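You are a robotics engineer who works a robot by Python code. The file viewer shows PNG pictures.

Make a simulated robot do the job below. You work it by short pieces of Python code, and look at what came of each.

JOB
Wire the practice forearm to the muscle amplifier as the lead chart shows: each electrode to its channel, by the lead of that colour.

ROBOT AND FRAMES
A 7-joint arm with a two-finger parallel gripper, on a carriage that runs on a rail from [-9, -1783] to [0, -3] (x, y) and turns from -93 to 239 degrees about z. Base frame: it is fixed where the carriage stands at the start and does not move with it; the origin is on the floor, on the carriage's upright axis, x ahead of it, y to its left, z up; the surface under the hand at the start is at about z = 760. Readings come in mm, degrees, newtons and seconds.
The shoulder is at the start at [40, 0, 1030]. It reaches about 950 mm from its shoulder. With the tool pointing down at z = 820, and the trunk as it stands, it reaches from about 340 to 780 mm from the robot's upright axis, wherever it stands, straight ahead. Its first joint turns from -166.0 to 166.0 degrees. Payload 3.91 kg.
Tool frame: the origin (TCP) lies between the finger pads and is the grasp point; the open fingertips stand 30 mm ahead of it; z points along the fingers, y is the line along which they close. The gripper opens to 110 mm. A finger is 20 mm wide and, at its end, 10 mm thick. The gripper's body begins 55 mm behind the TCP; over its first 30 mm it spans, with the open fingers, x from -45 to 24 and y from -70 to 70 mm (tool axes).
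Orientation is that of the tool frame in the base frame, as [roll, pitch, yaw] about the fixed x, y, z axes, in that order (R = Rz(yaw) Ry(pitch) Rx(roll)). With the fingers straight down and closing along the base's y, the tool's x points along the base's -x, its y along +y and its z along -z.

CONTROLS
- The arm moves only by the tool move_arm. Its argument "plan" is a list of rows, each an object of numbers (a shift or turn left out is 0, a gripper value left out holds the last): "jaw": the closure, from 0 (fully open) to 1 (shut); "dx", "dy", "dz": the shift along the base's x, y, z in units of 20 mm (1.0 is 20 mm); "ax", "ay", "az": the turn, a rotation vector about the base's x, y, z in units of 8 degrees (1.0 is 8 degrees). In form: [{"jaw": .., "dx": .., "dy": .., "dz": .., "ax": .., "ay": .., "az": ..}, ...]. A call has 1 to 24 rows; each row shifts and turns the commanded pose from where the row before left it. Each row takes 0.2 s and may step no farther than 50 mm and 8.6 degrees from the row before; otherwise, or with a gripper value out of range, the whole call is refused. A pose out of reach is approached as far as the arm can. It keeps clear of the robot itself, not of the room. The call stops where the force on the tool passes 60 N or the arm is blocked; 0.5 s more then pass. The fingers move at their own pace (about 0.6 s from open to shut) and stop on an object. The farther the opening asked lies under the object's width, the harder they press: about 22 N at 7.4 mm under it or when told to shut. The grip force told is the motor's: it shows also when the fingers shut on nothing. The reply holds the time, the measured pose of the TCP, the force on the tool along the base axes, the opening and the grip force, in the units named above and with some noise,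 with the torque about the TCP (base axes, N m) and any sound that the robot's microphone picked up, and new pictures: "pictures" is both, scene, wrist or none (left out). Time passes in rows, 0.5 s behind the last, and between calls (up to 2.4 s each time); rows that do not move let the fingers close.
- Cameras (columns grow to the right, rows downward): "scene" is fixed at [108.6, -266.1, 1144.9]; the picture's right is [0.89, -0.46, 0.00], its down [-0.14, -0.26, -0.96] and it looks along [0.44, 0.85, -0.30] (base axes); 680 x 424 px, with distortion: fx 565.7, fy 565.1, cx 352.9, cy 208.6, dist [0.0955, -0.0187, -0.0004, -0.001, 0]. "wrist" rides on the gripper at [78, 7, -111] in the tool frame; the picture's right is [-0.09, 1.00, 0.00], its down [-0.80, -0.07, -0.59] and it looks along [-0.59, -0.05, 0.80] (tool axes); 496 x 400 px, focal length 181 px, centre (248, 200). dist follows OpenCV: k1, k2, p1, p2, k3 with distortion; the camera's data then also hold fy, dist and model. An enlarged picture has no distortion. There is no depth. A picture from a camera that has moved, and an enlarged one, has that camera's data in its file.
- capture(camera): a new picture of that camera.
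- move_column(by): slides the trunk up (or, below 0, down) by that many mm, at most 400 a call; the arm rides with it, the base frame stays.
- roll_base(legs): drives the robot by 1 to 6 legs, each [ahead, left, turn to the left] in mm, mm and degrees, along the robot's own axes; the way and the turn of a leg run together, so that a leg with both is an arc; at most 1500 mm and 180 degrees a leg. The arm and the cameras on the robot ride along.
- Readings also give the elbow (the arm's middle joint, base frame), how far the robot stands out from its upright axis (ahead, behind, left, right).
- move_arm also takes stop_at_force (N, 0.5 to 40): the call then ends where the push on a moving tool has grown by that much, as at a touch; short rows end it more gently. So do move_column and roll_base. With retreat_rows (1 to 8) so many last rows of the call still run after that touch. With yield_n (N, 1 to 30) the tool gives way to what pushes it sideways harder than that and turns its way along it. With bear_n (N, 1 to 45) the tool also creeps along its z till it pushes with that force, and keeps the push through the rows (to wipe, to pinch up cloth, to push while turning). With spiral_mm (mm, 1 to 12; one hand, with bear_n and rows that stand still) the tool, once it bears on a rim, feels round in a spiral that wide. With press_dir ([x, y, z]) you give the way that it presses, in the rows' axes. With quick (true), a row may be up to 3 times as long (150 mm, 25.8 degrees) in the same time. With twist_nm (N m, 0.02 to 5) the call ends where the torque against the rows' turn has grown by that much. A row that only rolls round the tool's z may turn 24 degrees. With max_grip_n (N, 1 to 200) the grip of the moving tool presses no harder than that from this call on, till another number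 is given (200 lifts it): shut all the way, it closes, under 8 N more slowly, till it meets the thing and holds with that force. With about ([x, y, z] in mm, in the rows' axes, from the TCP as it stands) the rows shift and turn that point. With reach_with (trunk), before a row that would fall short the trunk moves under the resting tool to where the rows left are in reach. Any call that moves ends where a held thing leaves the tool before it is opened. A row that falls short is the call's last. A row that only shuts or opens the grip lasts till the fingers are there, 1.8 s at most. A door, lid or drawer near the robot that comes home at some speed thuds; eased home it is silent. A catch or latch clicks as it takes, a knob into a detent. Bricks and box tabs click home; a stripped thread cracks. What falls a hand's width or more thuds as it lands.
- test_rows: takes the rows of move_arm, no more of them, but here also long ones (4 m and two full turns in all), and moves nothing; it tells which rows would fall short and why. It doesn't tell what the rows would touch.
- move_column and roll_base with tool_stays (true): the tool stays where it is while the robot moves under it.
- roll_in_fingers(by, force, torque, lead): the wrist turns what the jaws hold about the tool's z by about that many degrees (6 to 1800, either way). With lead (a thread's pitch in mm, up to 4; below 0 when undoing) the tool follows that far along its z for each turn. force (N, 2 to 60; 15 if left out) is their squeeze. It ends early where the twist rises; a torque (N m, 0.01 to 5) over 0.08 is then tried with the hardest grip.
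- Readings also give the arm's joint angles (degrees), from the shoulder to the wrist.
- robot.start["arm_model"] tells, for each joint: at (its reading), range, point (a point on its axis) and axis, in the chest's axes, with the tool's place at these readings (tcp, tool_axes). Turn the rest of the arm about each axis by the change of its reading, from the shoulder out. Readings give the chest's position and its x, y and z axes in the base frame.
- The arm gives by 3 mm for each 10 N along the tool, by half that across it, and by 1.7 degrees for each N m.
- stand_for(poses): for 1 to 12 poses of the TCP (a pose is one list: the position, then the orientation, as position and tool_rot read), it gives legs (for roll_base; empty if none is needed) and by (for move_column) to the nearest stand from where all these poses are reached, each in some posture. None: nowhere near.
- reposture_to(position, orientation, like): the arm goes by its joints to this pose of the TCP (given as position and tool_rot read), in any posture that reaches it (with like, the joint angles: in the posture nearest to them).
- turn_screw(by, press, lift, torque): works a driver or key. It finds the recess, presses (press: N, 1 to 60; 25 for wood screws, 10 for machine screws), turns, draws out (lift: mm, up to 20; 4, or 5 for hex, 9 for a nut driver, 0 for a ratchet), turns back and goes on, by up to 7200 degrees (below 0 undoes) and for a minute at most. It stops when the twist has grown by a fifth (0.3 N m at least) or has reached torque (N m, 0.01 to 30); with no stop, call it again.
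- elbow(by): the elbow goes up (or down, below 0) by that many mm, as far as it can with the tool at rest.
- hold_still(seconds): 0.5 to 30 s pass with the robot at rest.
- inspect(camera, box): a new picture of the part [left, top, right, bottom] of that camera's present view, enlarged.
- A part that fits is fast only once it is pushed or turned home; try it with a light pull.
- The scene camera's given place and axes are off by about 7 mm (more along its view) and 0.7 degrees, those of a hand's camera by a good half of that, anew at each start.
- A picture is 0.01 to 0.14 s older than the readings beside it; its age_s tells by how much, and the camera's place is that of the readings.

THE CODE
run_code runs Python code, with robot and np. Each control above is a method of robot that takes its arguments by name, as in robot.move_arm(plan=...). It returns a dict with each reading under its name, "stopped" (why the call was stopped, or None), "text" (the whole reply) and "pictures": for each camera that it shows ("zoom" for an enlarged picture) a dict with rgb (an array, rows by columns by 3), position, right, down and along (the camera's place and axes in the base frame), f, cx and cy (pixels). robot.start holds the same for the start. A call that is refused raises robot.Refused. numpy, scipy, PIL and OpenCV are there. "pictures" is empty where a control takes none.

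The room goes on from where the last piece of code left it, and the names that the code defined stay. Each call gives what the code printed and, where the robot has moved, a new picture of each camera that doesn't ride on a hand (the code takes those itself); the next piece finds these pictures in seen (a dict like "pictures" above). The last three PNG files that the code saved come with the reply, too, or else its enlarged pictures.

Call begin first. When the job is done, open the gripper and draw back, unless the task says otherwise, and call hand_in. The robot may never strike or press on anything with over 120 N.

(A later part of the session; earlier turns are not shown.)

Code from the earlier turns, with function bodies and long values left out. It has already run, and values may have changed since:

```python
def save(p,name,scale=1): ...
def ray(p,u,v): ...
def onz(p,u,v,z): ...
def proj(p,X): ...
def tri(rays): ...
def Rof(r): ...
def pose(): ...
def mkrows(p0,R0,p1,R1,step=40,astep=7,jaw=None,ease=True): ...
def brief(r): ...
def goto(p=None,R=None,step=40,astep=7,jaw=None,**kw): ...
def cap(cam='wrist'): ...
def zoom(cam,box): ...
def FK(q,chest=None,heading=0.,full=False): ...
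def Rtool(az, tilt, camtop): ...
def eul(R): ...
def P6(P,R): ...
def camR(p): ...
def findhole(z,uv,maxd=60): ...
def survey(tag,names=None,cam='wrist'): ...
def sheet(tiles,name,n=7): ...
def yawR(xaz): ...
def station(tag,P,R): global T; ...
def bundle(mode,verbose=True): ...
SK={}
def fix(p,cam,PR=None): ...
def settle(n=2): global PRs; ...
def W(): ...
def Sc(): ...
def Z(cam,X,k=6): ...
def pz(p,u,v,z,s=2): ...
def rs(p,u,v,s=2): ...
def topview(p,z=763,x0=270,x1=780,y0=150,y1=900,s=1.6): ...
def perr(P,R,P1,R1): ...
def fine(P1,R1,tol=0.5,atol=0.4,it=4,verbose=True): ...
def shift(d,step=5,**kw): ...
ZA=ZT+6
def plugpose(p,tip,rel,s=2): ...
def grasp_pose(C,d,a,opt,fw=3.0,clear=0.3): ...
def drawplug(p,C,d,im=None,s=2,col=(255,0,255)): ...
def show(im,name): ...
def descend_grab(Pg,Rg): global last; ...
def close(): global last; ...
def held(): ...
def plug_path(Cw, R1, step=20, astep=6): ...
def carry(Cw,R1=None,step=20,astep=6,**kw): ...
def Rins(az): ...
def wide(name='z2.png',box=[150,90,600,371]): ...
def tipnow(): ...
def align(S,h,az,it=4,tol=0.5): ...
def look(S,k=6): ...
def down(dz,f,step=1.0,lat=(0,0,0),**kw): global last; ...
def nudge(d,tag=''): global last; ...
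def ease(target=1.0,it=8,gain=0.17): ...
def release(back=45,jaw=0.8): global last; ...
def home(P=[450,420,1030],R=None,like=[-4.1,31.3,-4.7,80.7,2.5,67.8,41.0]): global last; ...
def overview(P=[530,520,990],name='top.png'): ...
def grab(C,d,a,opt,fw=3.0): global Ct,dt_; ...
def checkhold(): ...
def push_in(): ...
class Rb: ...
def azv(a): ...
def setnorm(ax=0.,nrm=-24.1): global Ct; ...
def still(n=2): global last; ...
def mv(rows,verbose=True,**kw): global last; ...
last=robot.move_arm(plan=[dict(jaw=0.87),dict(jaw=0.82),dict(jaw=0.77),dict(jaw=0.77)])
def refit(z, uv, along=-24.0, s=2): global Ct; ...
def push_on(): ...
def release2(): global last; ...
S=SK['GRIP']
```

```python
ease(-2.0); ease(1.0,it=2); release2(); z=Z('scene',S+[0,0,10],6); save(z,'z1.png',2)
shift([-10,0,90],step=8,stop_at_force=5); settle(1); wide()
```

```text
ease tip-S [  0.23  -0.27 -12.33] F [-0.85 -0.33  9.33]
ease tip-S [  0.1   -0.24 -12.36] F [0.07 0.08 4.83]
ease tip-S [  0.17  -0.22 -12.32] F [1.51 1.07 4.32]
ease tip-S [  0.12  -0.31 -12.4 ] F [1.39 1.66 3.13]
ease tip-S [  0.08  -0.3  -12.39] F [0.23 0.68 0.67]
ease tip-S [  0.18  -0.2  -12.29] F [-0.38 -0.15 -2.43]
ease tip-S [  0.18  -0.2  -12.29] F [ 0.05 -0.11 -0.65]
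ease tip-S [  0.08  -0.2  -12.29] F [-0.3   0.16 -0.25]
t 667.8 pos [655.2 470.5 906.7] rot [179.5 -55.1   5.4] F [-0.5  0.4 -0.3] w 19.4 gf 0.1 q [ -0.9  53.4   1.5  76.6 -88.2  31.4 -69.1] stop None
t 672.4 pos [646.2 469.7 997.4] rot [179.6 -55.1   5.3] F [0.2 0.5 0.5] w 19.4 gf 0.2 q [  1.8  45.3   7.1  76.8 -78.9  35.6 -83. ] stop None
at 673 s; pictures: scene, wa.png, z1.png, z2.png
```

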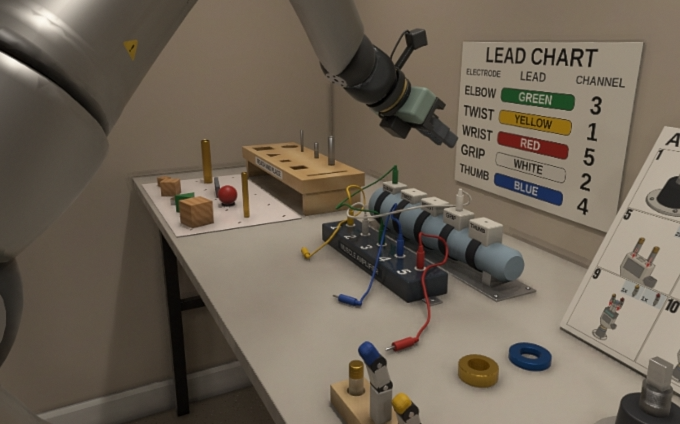

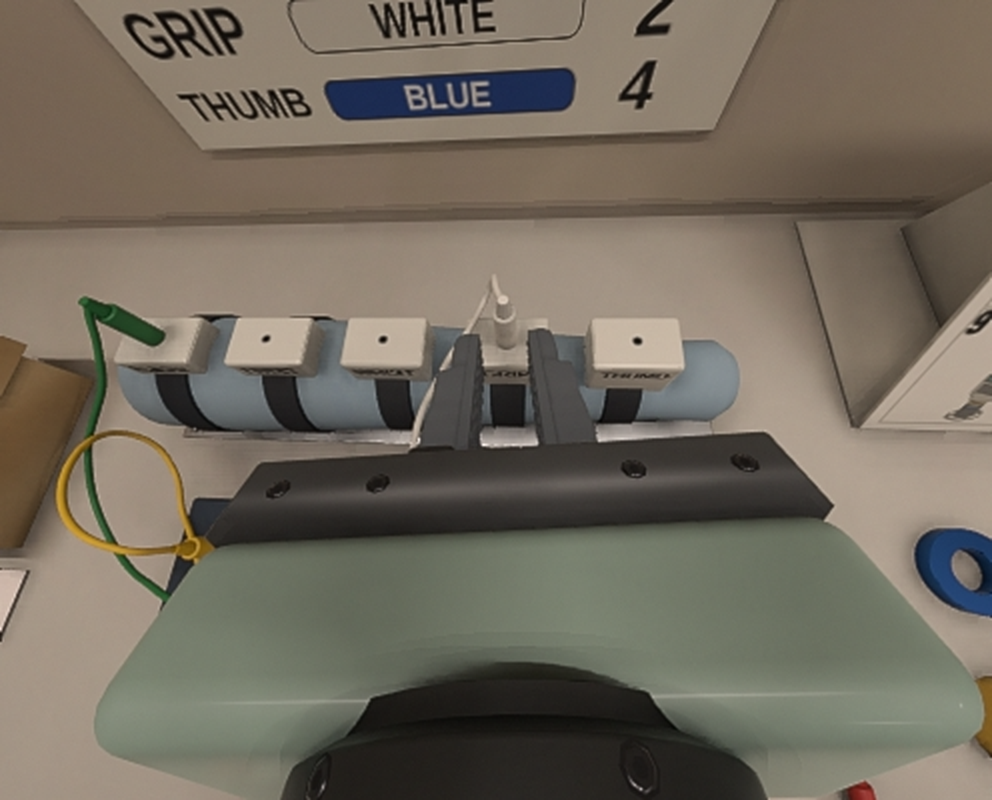

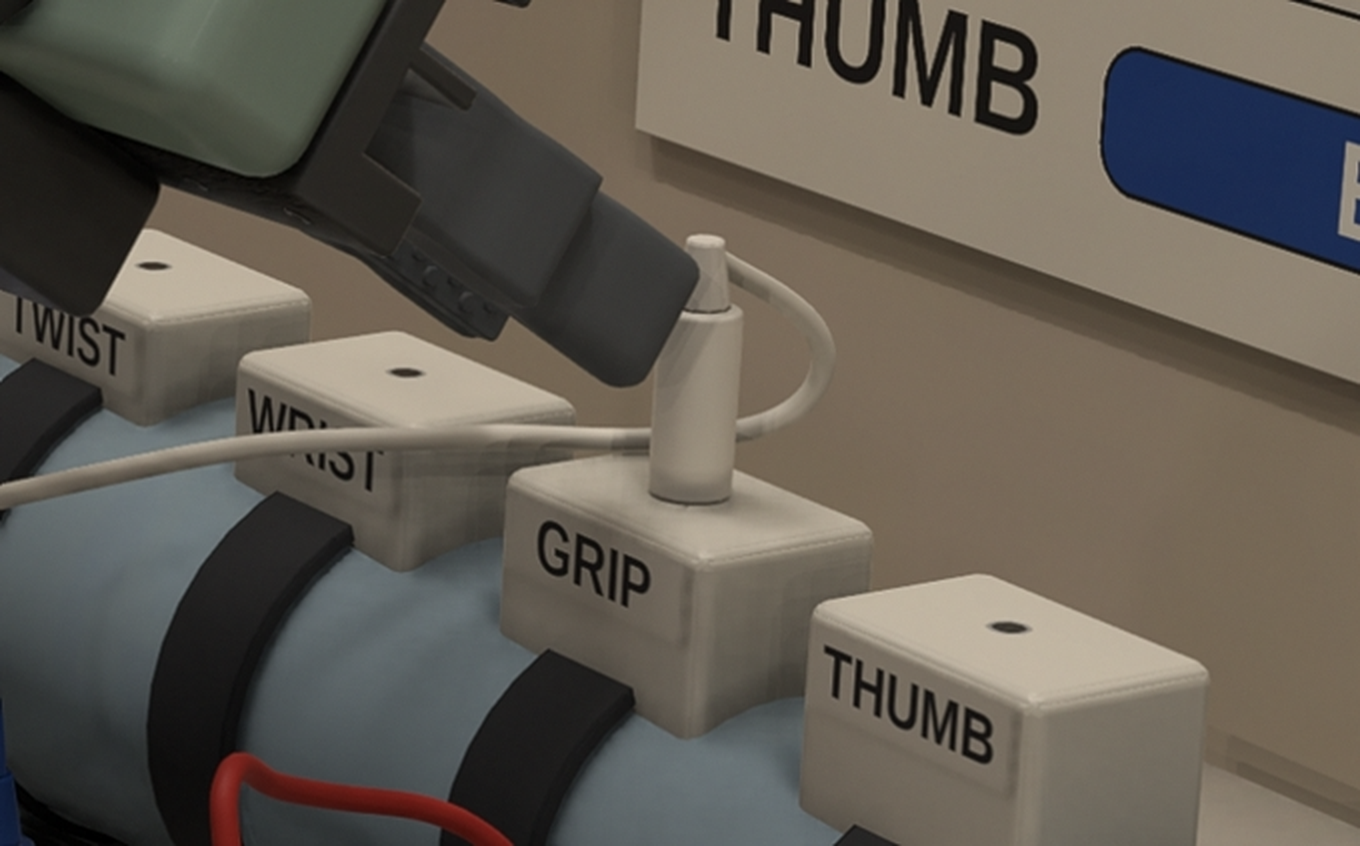

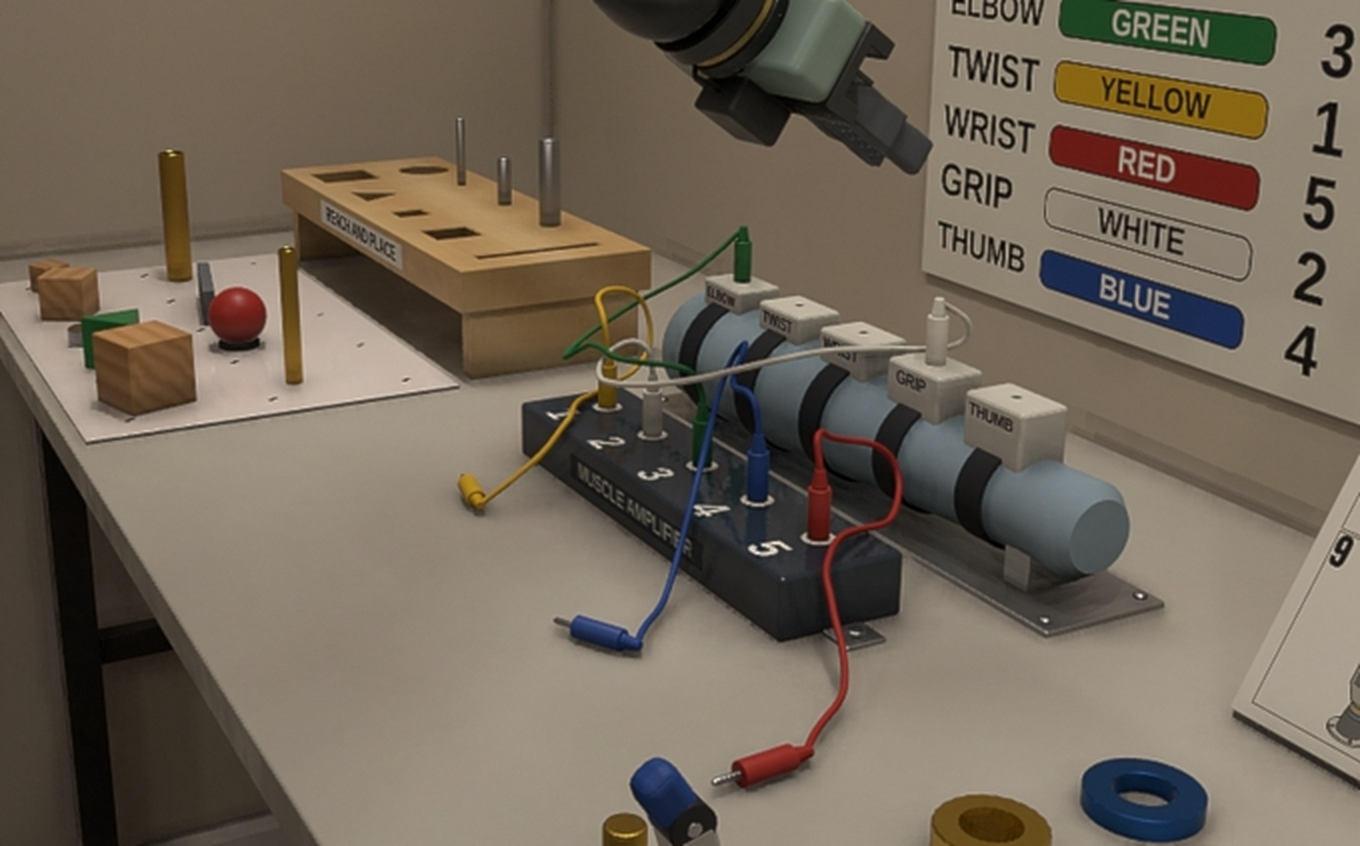

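```python
shift([-50,0,30],step=20); home(); w=overview([530,520,1000]); z=wide('z2.png',[280,160,480,285])
```

```text
t 673.9 pos [ 597.4  470.8 1026.5] rot [179.6 -55.1   5.4] F [0.2 0.5 0.2] w 19.4 gf 0.1 q [ -1.   38.1   7.1  85.1 -79.   37.9 -79.9] stop None
t 676.9 pos [ 449.3  420.6 1030.4] rot [ 179.9   -0.1 -179.9] F [-0.6  0.9  0.6] w 19.4 gf 0.0 q [-4.6 31.1 -4.1 81.3  2.4 67.7 41.4] stop None
t 678.2 pos [528.6 518.6 997.8] rot [-180.    0.  180.] F [-0.5  0.5 -0.9] w 19.4 gf 0.0 q [-4.6 57.  -3.7 39.5  3.1 83.7 43.5] stop None
at 679 s; pictures: scene, top.png, z2.png
```

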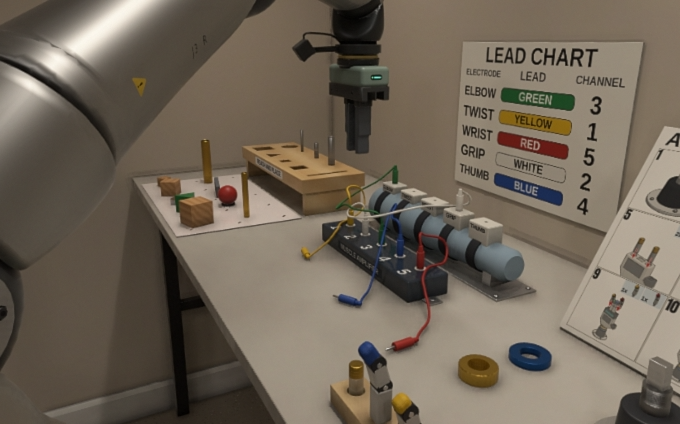

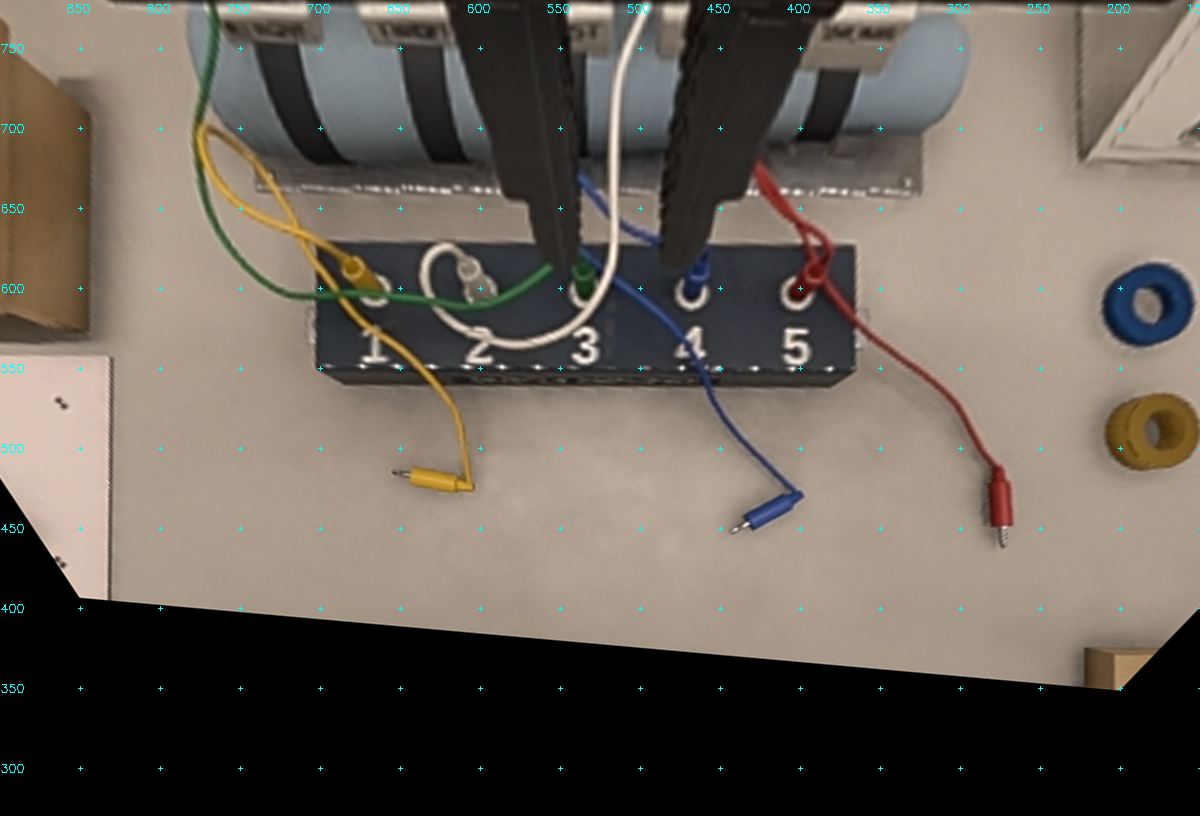

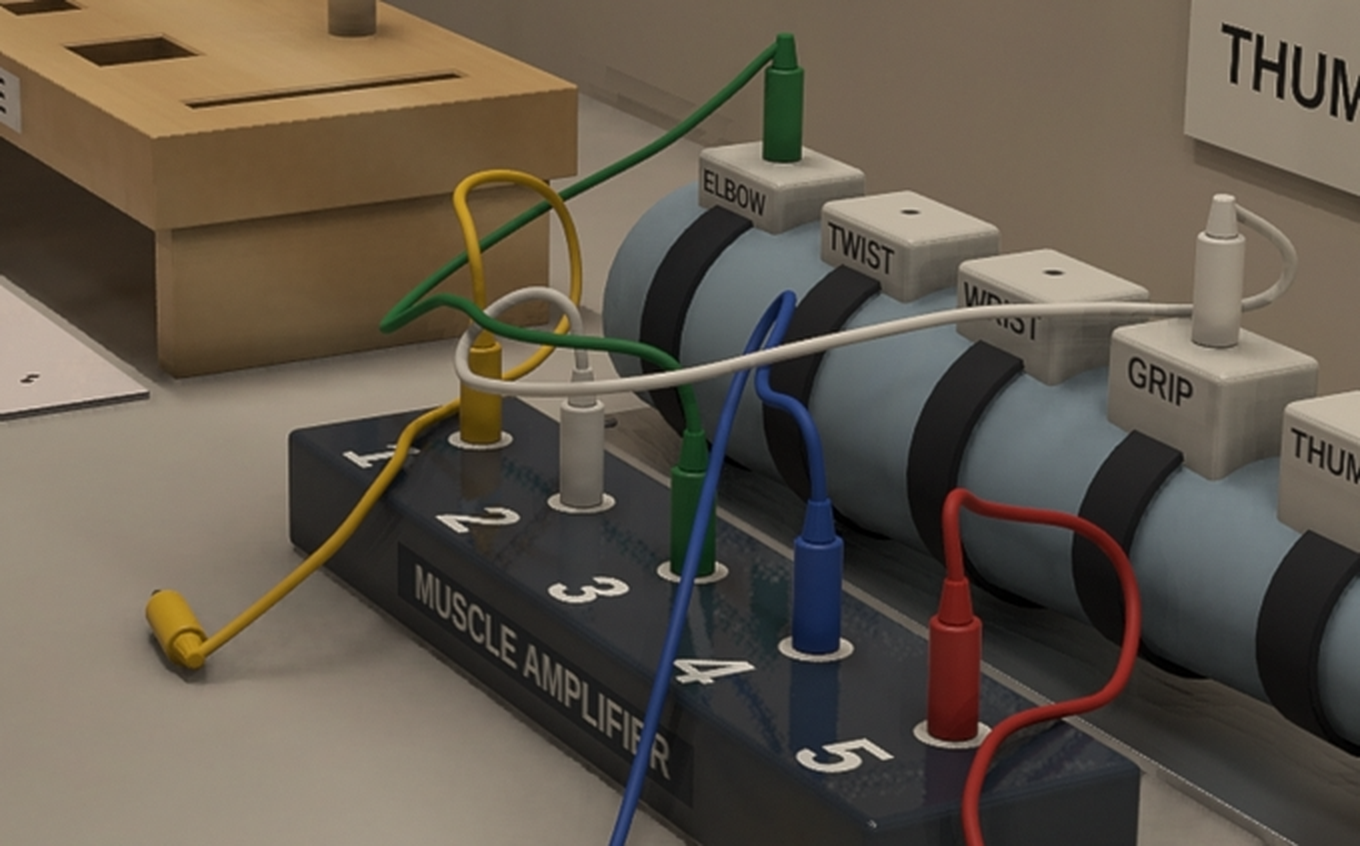

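```python
C=np.array([480,629,ZA]); d=azv(80)
Pg,Rg=grasp_pose(C,d,35,2,fw=2); print(Pg,Rg,'cam',Pg+Rg@np.array([78,7,-111]))
P,R=pose()
r1=mkrows(P,R,Pg+[0,0,180],Rg,40,7); print(len(r1), robot.test_rows(plan=r1)['text'])
```

```text
[477.36 614.02 790.81] [[-0.14 -0.98  0.1 ]
 [-0.81  0.17  0.56]
 [-0.57 -0.   -0.82]] cam [448.31 489.62 837.  ]
13 every row is in reach
at 679 s; pictures: scene
```

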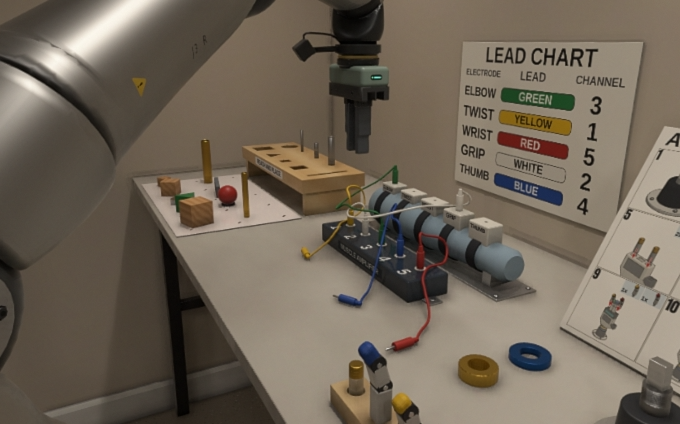

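```python
goto(Pg+[0,0,180],Rg,jaw=0.79); goto(Pg+[0,0,35],Rg,step=15,stop_at_force=6); settle(1)
z=Z('wrist',C,4); show(drawplug(z,C,d),'z1.png'); wide()
```

```text
t 681.7 pos [479.3 613.9 972. ] rot [ 179.9   35.4 -100.3] F [-0.3 -0.2  0.4] w 23.5 gf 0.1 q [  8.4  48.2  26.3  71.4  -0.8  33.1 -33.3] stop None
t 687.8 pos [478.  614.2 827.6] rot [179.8  34.8 -99.9] F [-0.1  0.3 -0.3] w 23.5 gf 0.0 q [  8.2  60.4  25.7  73.5  -2.5  20.6 -37.1] stop None
at 688 s; pictures: scene, z1.png, z2.png
```

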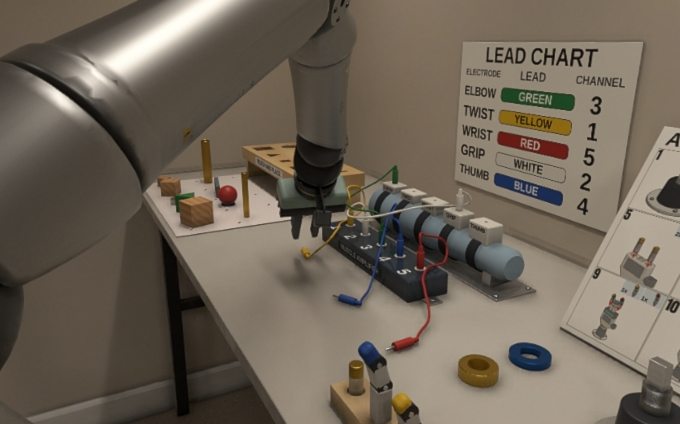

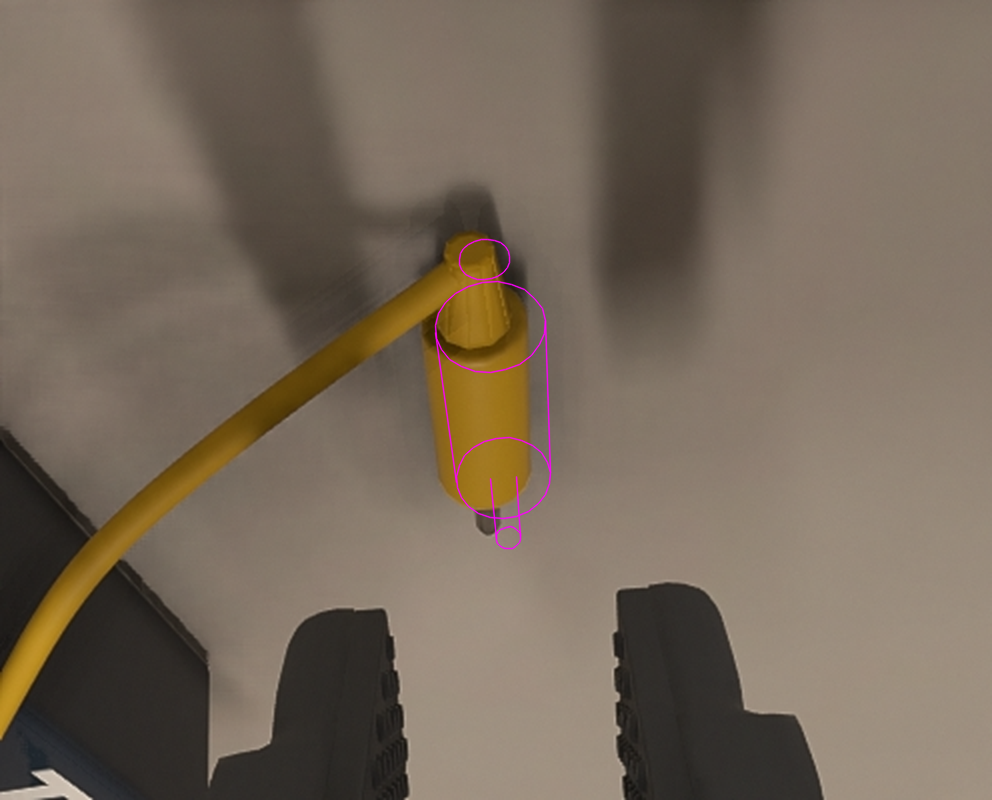

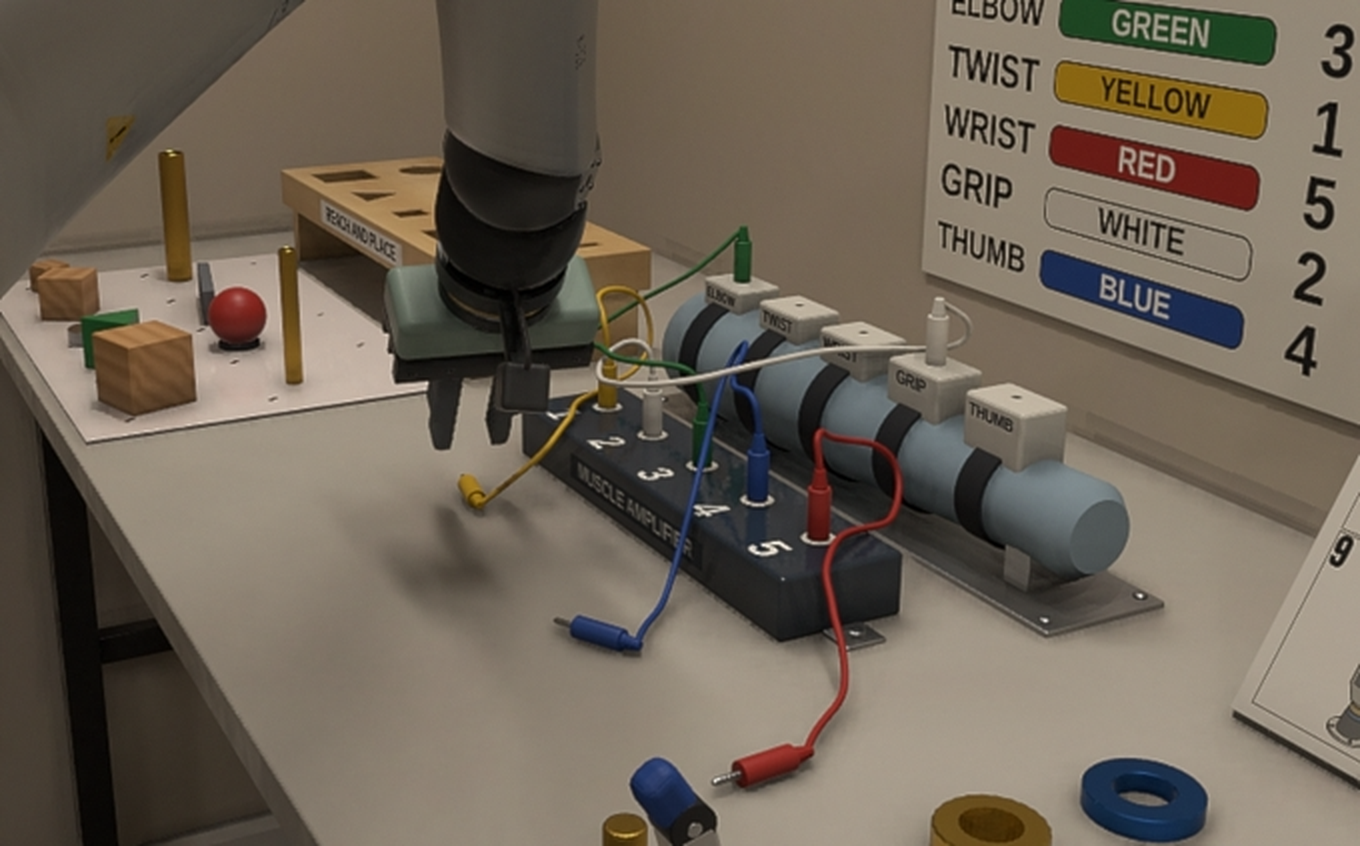

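```python
C,d=plugpose(z,(488,526),(469,252)); print(C,d,np.degrees(np.arctan2(d[1],d[0])))
grab(C,d,35,2,fw=2.0); shift([0,0,25],step=5,stop_at_force=5); za,zs=checkhold()
```

```text
len 50.00458536342752
[481.56 626.56 766.2 ] [0.2  0.98 0.  ] 78.7463767420648
t 689.0 pos [477.1 611.7 822.3] rot [-179.6   35.1 -101. ] F [0.1 0.4 0.3] w 23.5 gf 0.1 q [  7.5  60.1  24.4  74.7  -2.3  18.2 -35.8] stop None
t 690.3 pos [478.9 611.3 797. ] rot [ 179.7   34.7 -101.4] F [-0.3 -0.4  0.1] w 23.5 gf 0.1 q [  7.7  63.   24.7  73.4  -2.6  17.6 -36.6] stop None
touch [-2.19  0.86 -0.01] stopped in row 9: the force on the tool changed by as much as was asked; the commanded pose now lies on the row's line, as far along as the tool got
rest [-2.19  0.86 -0.01] [0.11, 0.39, 0.07] [-0.21 -0.04 -0.01]
t 695.0 pos [476.3 612.6 790.8] rot [ 179.9   35.2 -101.3] F [-0.2 -0.6  0.3] w 11.2 gf 22.2 q [  7.8  63.5  24.9  73.9  -2.7  16.2 -36.8] stop None
plug in hand [ 2.21 -2.47 28.66]
[-0.82  0.    0.58]
t 696.9 pos [476.2 612.2 815.4] rot [ 179.9   35.2 -101.4] F [-0.3  0.1  0.6] w 11.2 gf 21.9 q [  7.9  60.9  25.   74.7  -2.4  17.8 -36.1] stop None
at 697 s; pictures: scene, z1.png, z2.png
```

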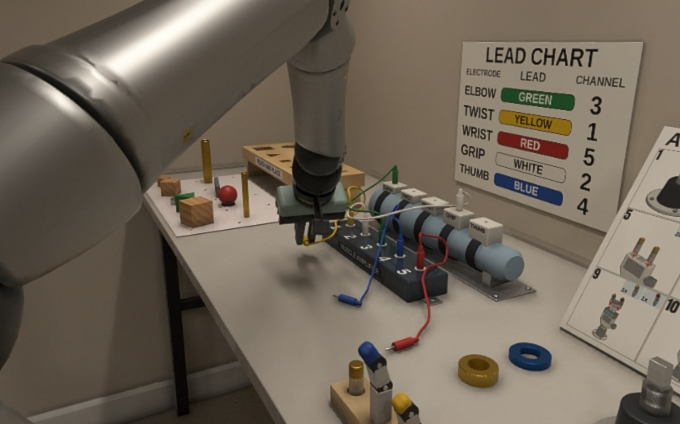

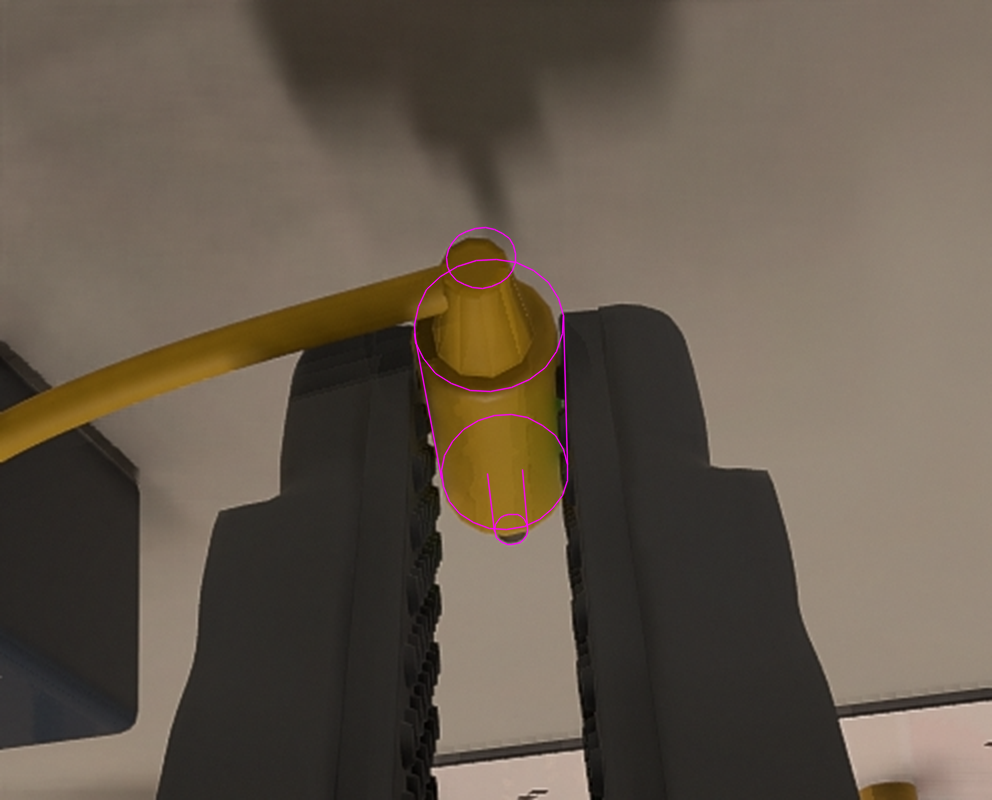

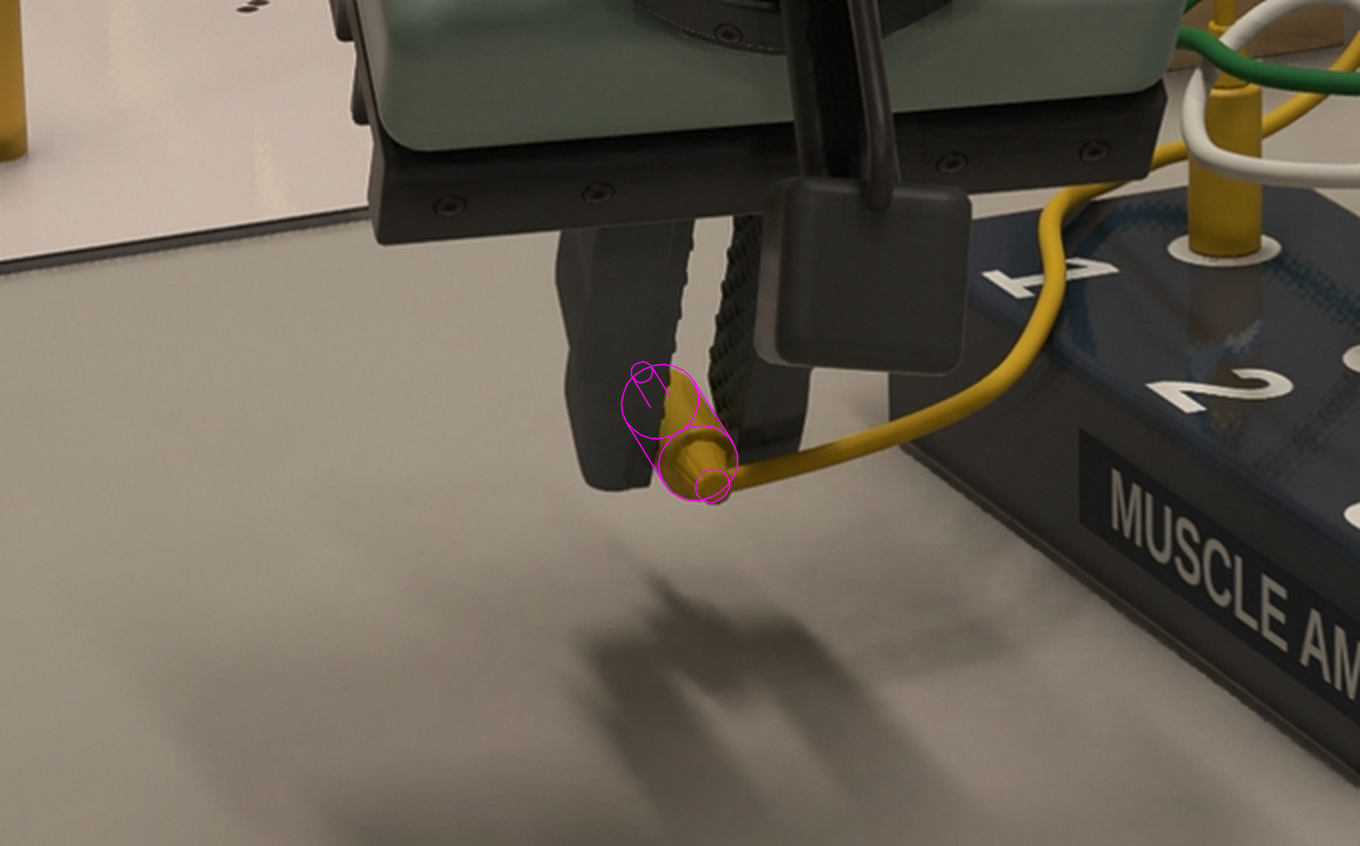

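```python
refit(za,(476,267)); S=SK['TWIST']
carry([470,600,900],yawR(-101),step=12,stop_at_force=5); settle(1); wide('z1.png')
carry([490,560,980],Rtool(-20,15,True),step=12,stop_at_force=5); settle(1); wide('z2.png'); save(W(),'wa.png',2); print(last['mean force'])
```

```text
refit [ 2.21  0.   28.66] -> [ 1.63 -0.42 28.32] axial 14.99091505334163
t 702.4 pos [471.9 601.3 928.7] rot [-179.8   -0.3 -101.1] F [ 0.4 -0.1  0. ] w 11.2 gf 22.2 q [ -8.7  66.5   9.6  32.1  -9.1  81.9 -23.8] stop None
t 706.9 pos [ 479.1  562.9 1005.5] rot [-179.9  -14.8  -19.9] F [-0.1 -0.5  0.3] w 11.2 gf 22.0 q [ -6.9  52.6  14.5  48.7 -26.6  77.3 -97.9] stop None
[-0.69, -0.05, -0.46]
at 708 s; pictures: scene, z1.png, z2.png, wa.png
```

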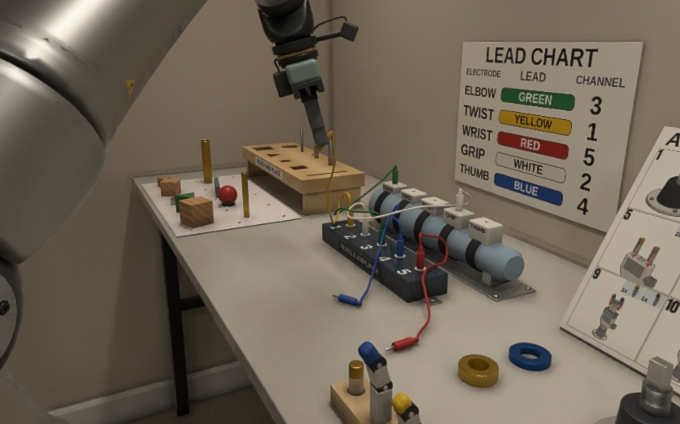

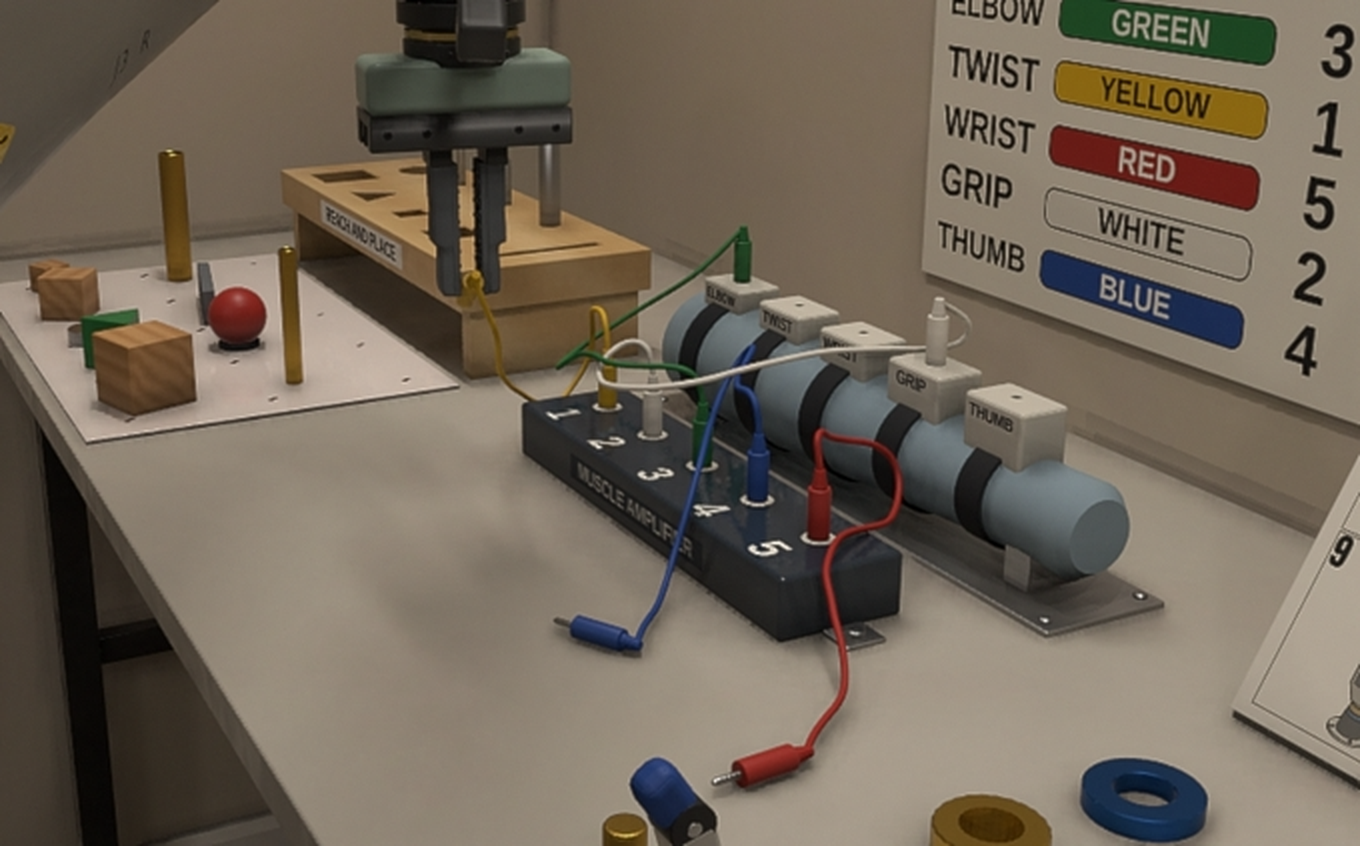

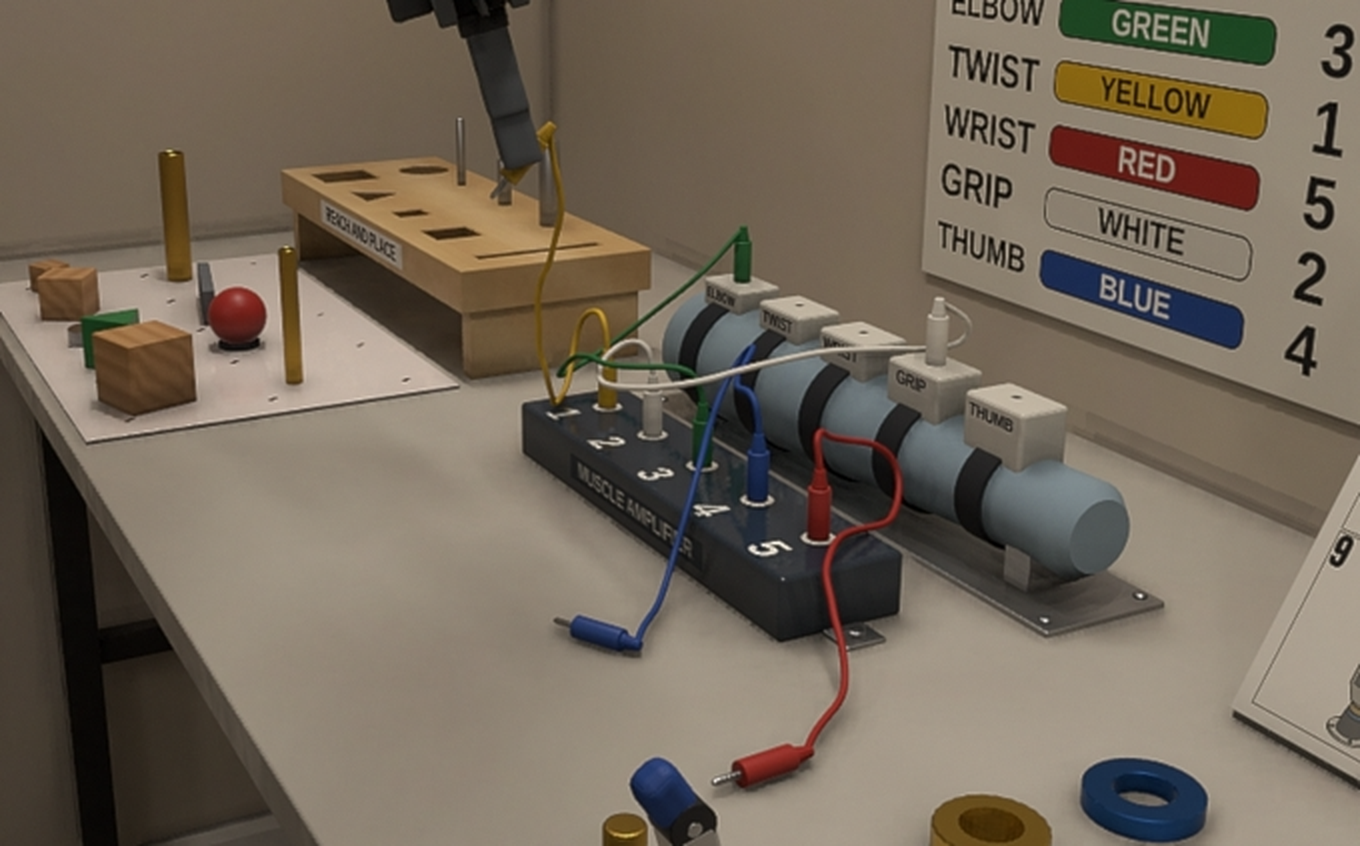

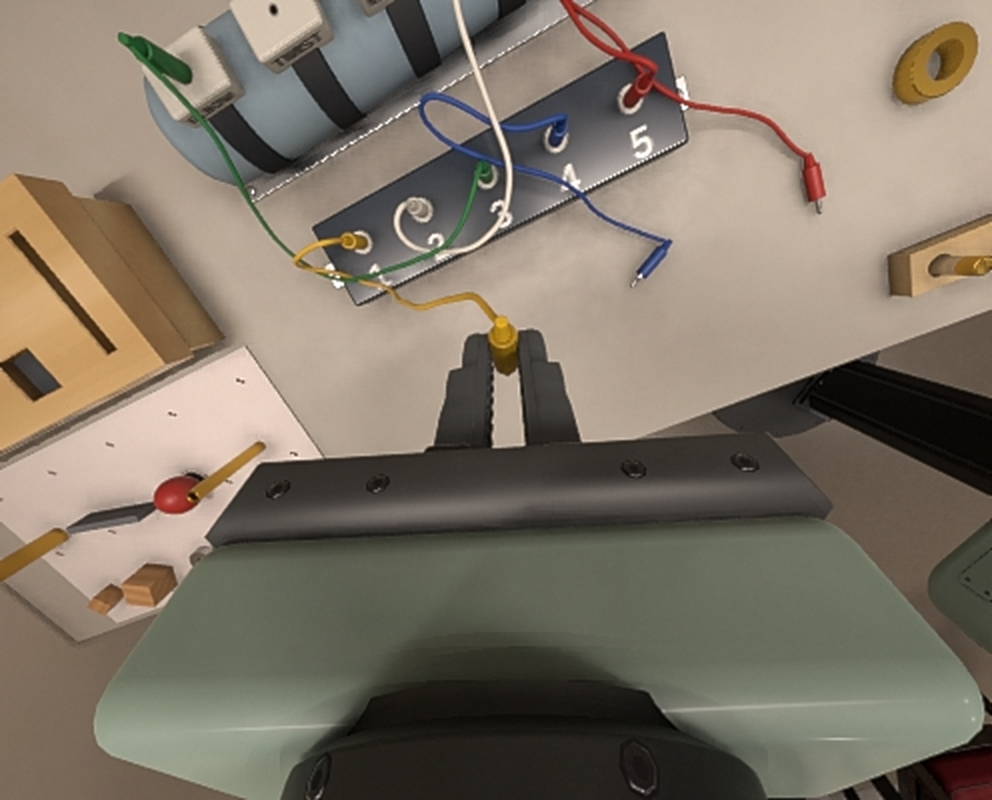

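```python
carry([540,570,1000],Rtool(5,35,True),step=12,stop_at_force=5)
carry([610,590,1000],Rins(18),step=12,stop_at_force=5); settle(1); wide('z1.png')
carry(S+[0,0,105],Rins(22),step=8,stop_at_force=4); settle(1); wide('z2.png'); save(W(),'wa.png',2); print(held(),last['mean force'])
```

```text
t 709.8 pos [ 523.4  568.9 1023.5] rot [-179.9  -35.     5.2] F [-1.  -0.2 -0.8] w 11.2 gf 21.5 q [  -7.8   45.9   10.8   63.1  -42.7   54.7 -109.8] stop None
t 712.9 pos [ 585.2  581.4 1013.3] rot [179.6 -54.8  18. ] F [-0.8  0.3 -0.9] w 11.2 gf 22.0 q [-11.8  47.2  -2.3  69.7 -63.5  29.4 -97.4] stop None
t 718.0 pos [684.7 605.4 978.2] rot [-179.5  -55.1   21.8] F [ 0.5 -0.1 -0.5] w 11.2 gf 21.6 q [  -1.2   65.     9.8   41.3  -55.7   30.8 -121.4] stop None
(array([706.78, 614.89, 963.64]), array([ 0.  ,  0.01, -1.  ])) [-0.18, 0.17, -0.22]
at 719 s; pictures: scene, z1.png, z2.png, wa.png
```

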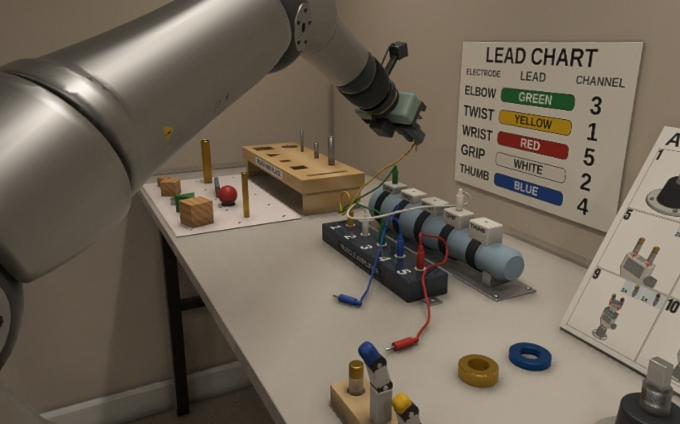

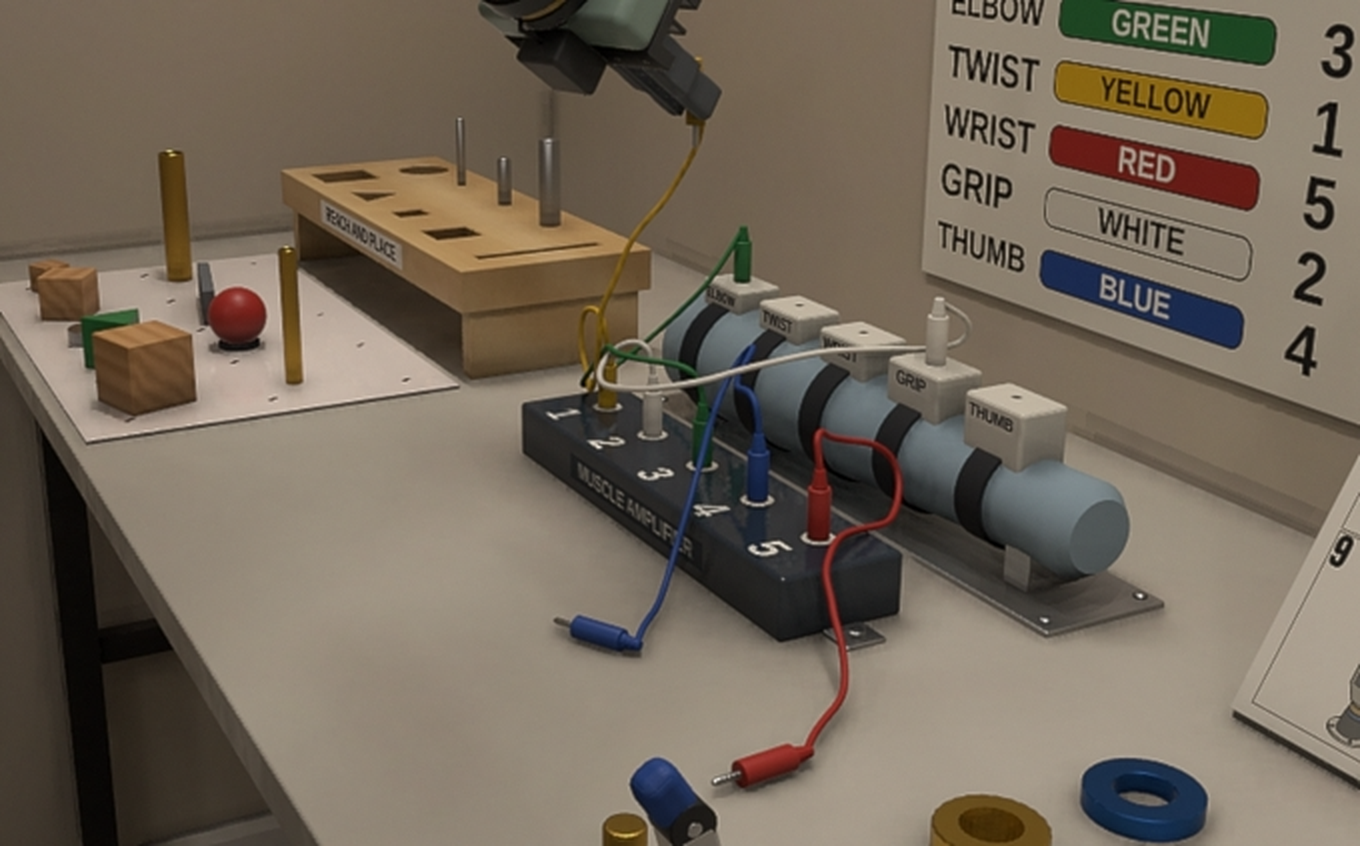

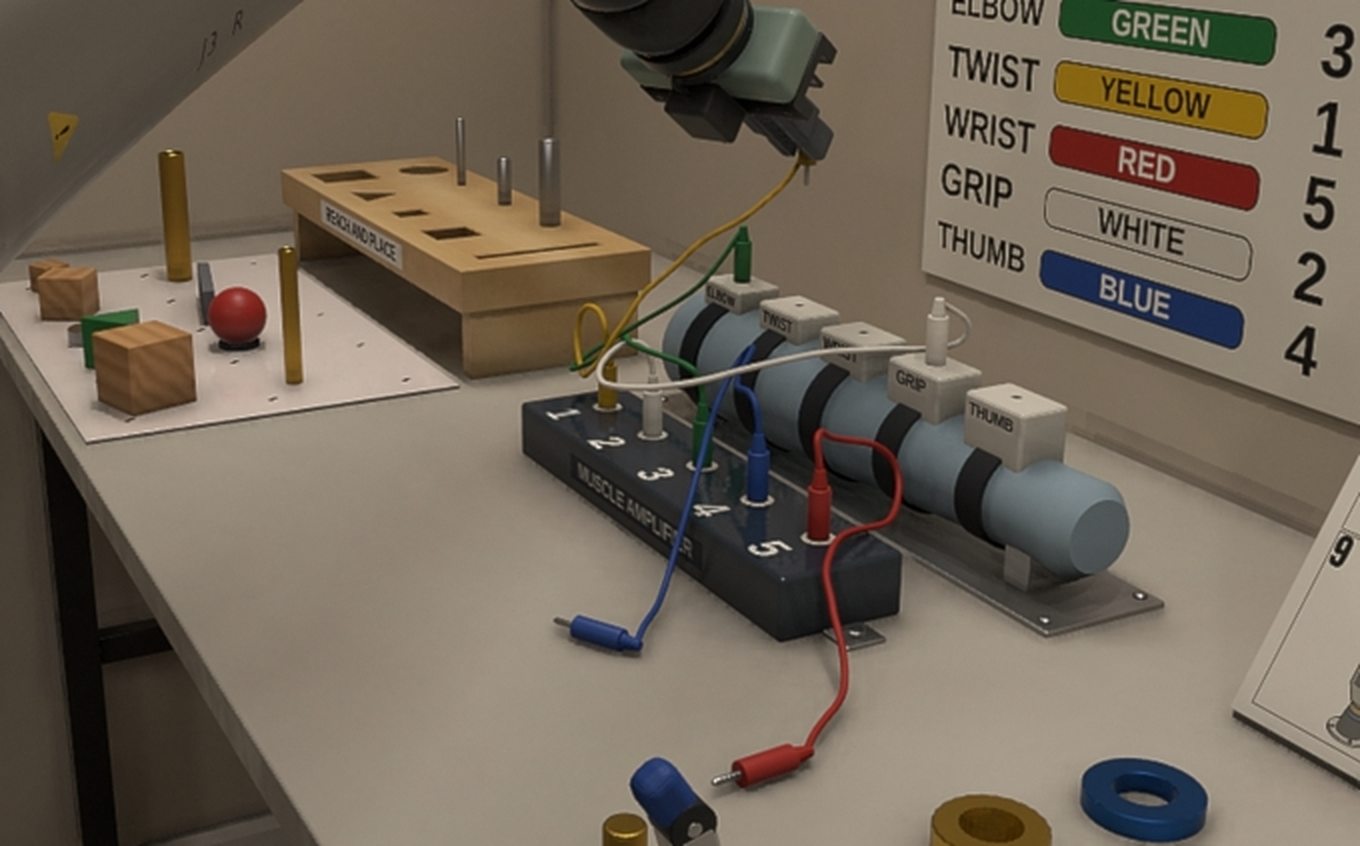

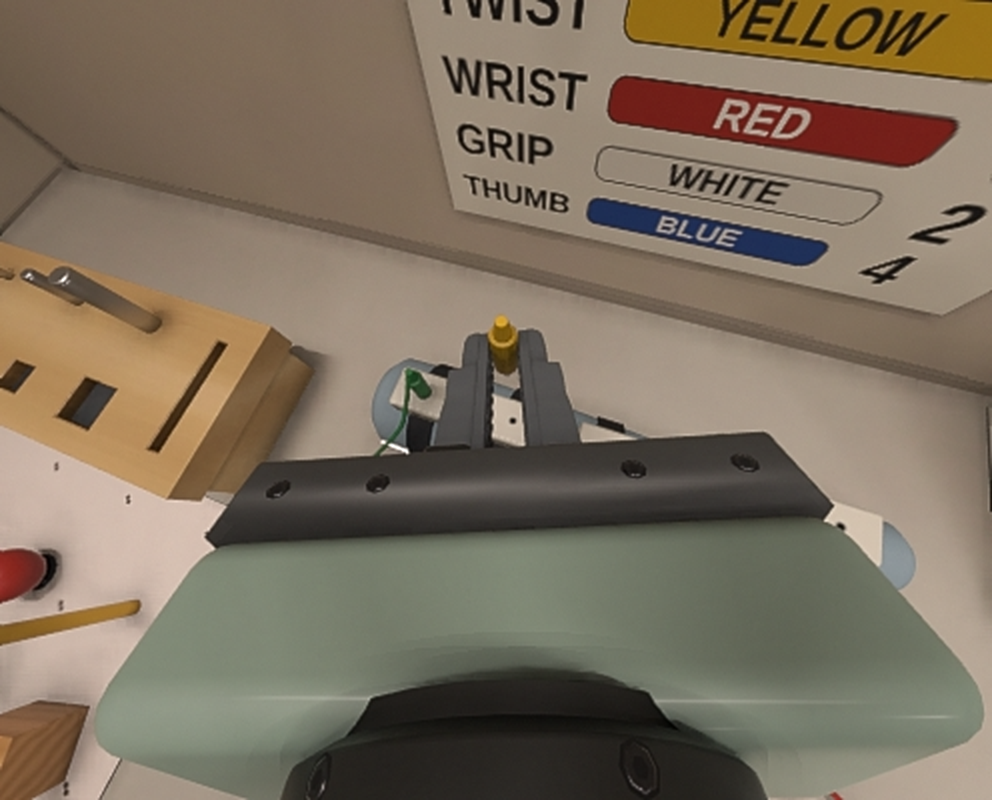

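```python
carry(S+[0,0,40],Rins(22),step=4,stop_at_force=3); settle(1); print(held(), last['mean force']); look(S)
```

```text
t 722.5 pos [680.4 605.9 911.9] rot [-179.9  -54.7   22.1] F [-0.4 -0.2  0. ] w 11.2 gf 22.3 q [  -3.3   68.8    4.2   43.9  -58.8   25.6 -112.9] stop None
(array([702.51, 615.38, 896.97]), array([-0.,  0., -1.])) [0.06, -0.21, -0.33]
at 723 s; pictures: scene, z1.png, z2.png
```

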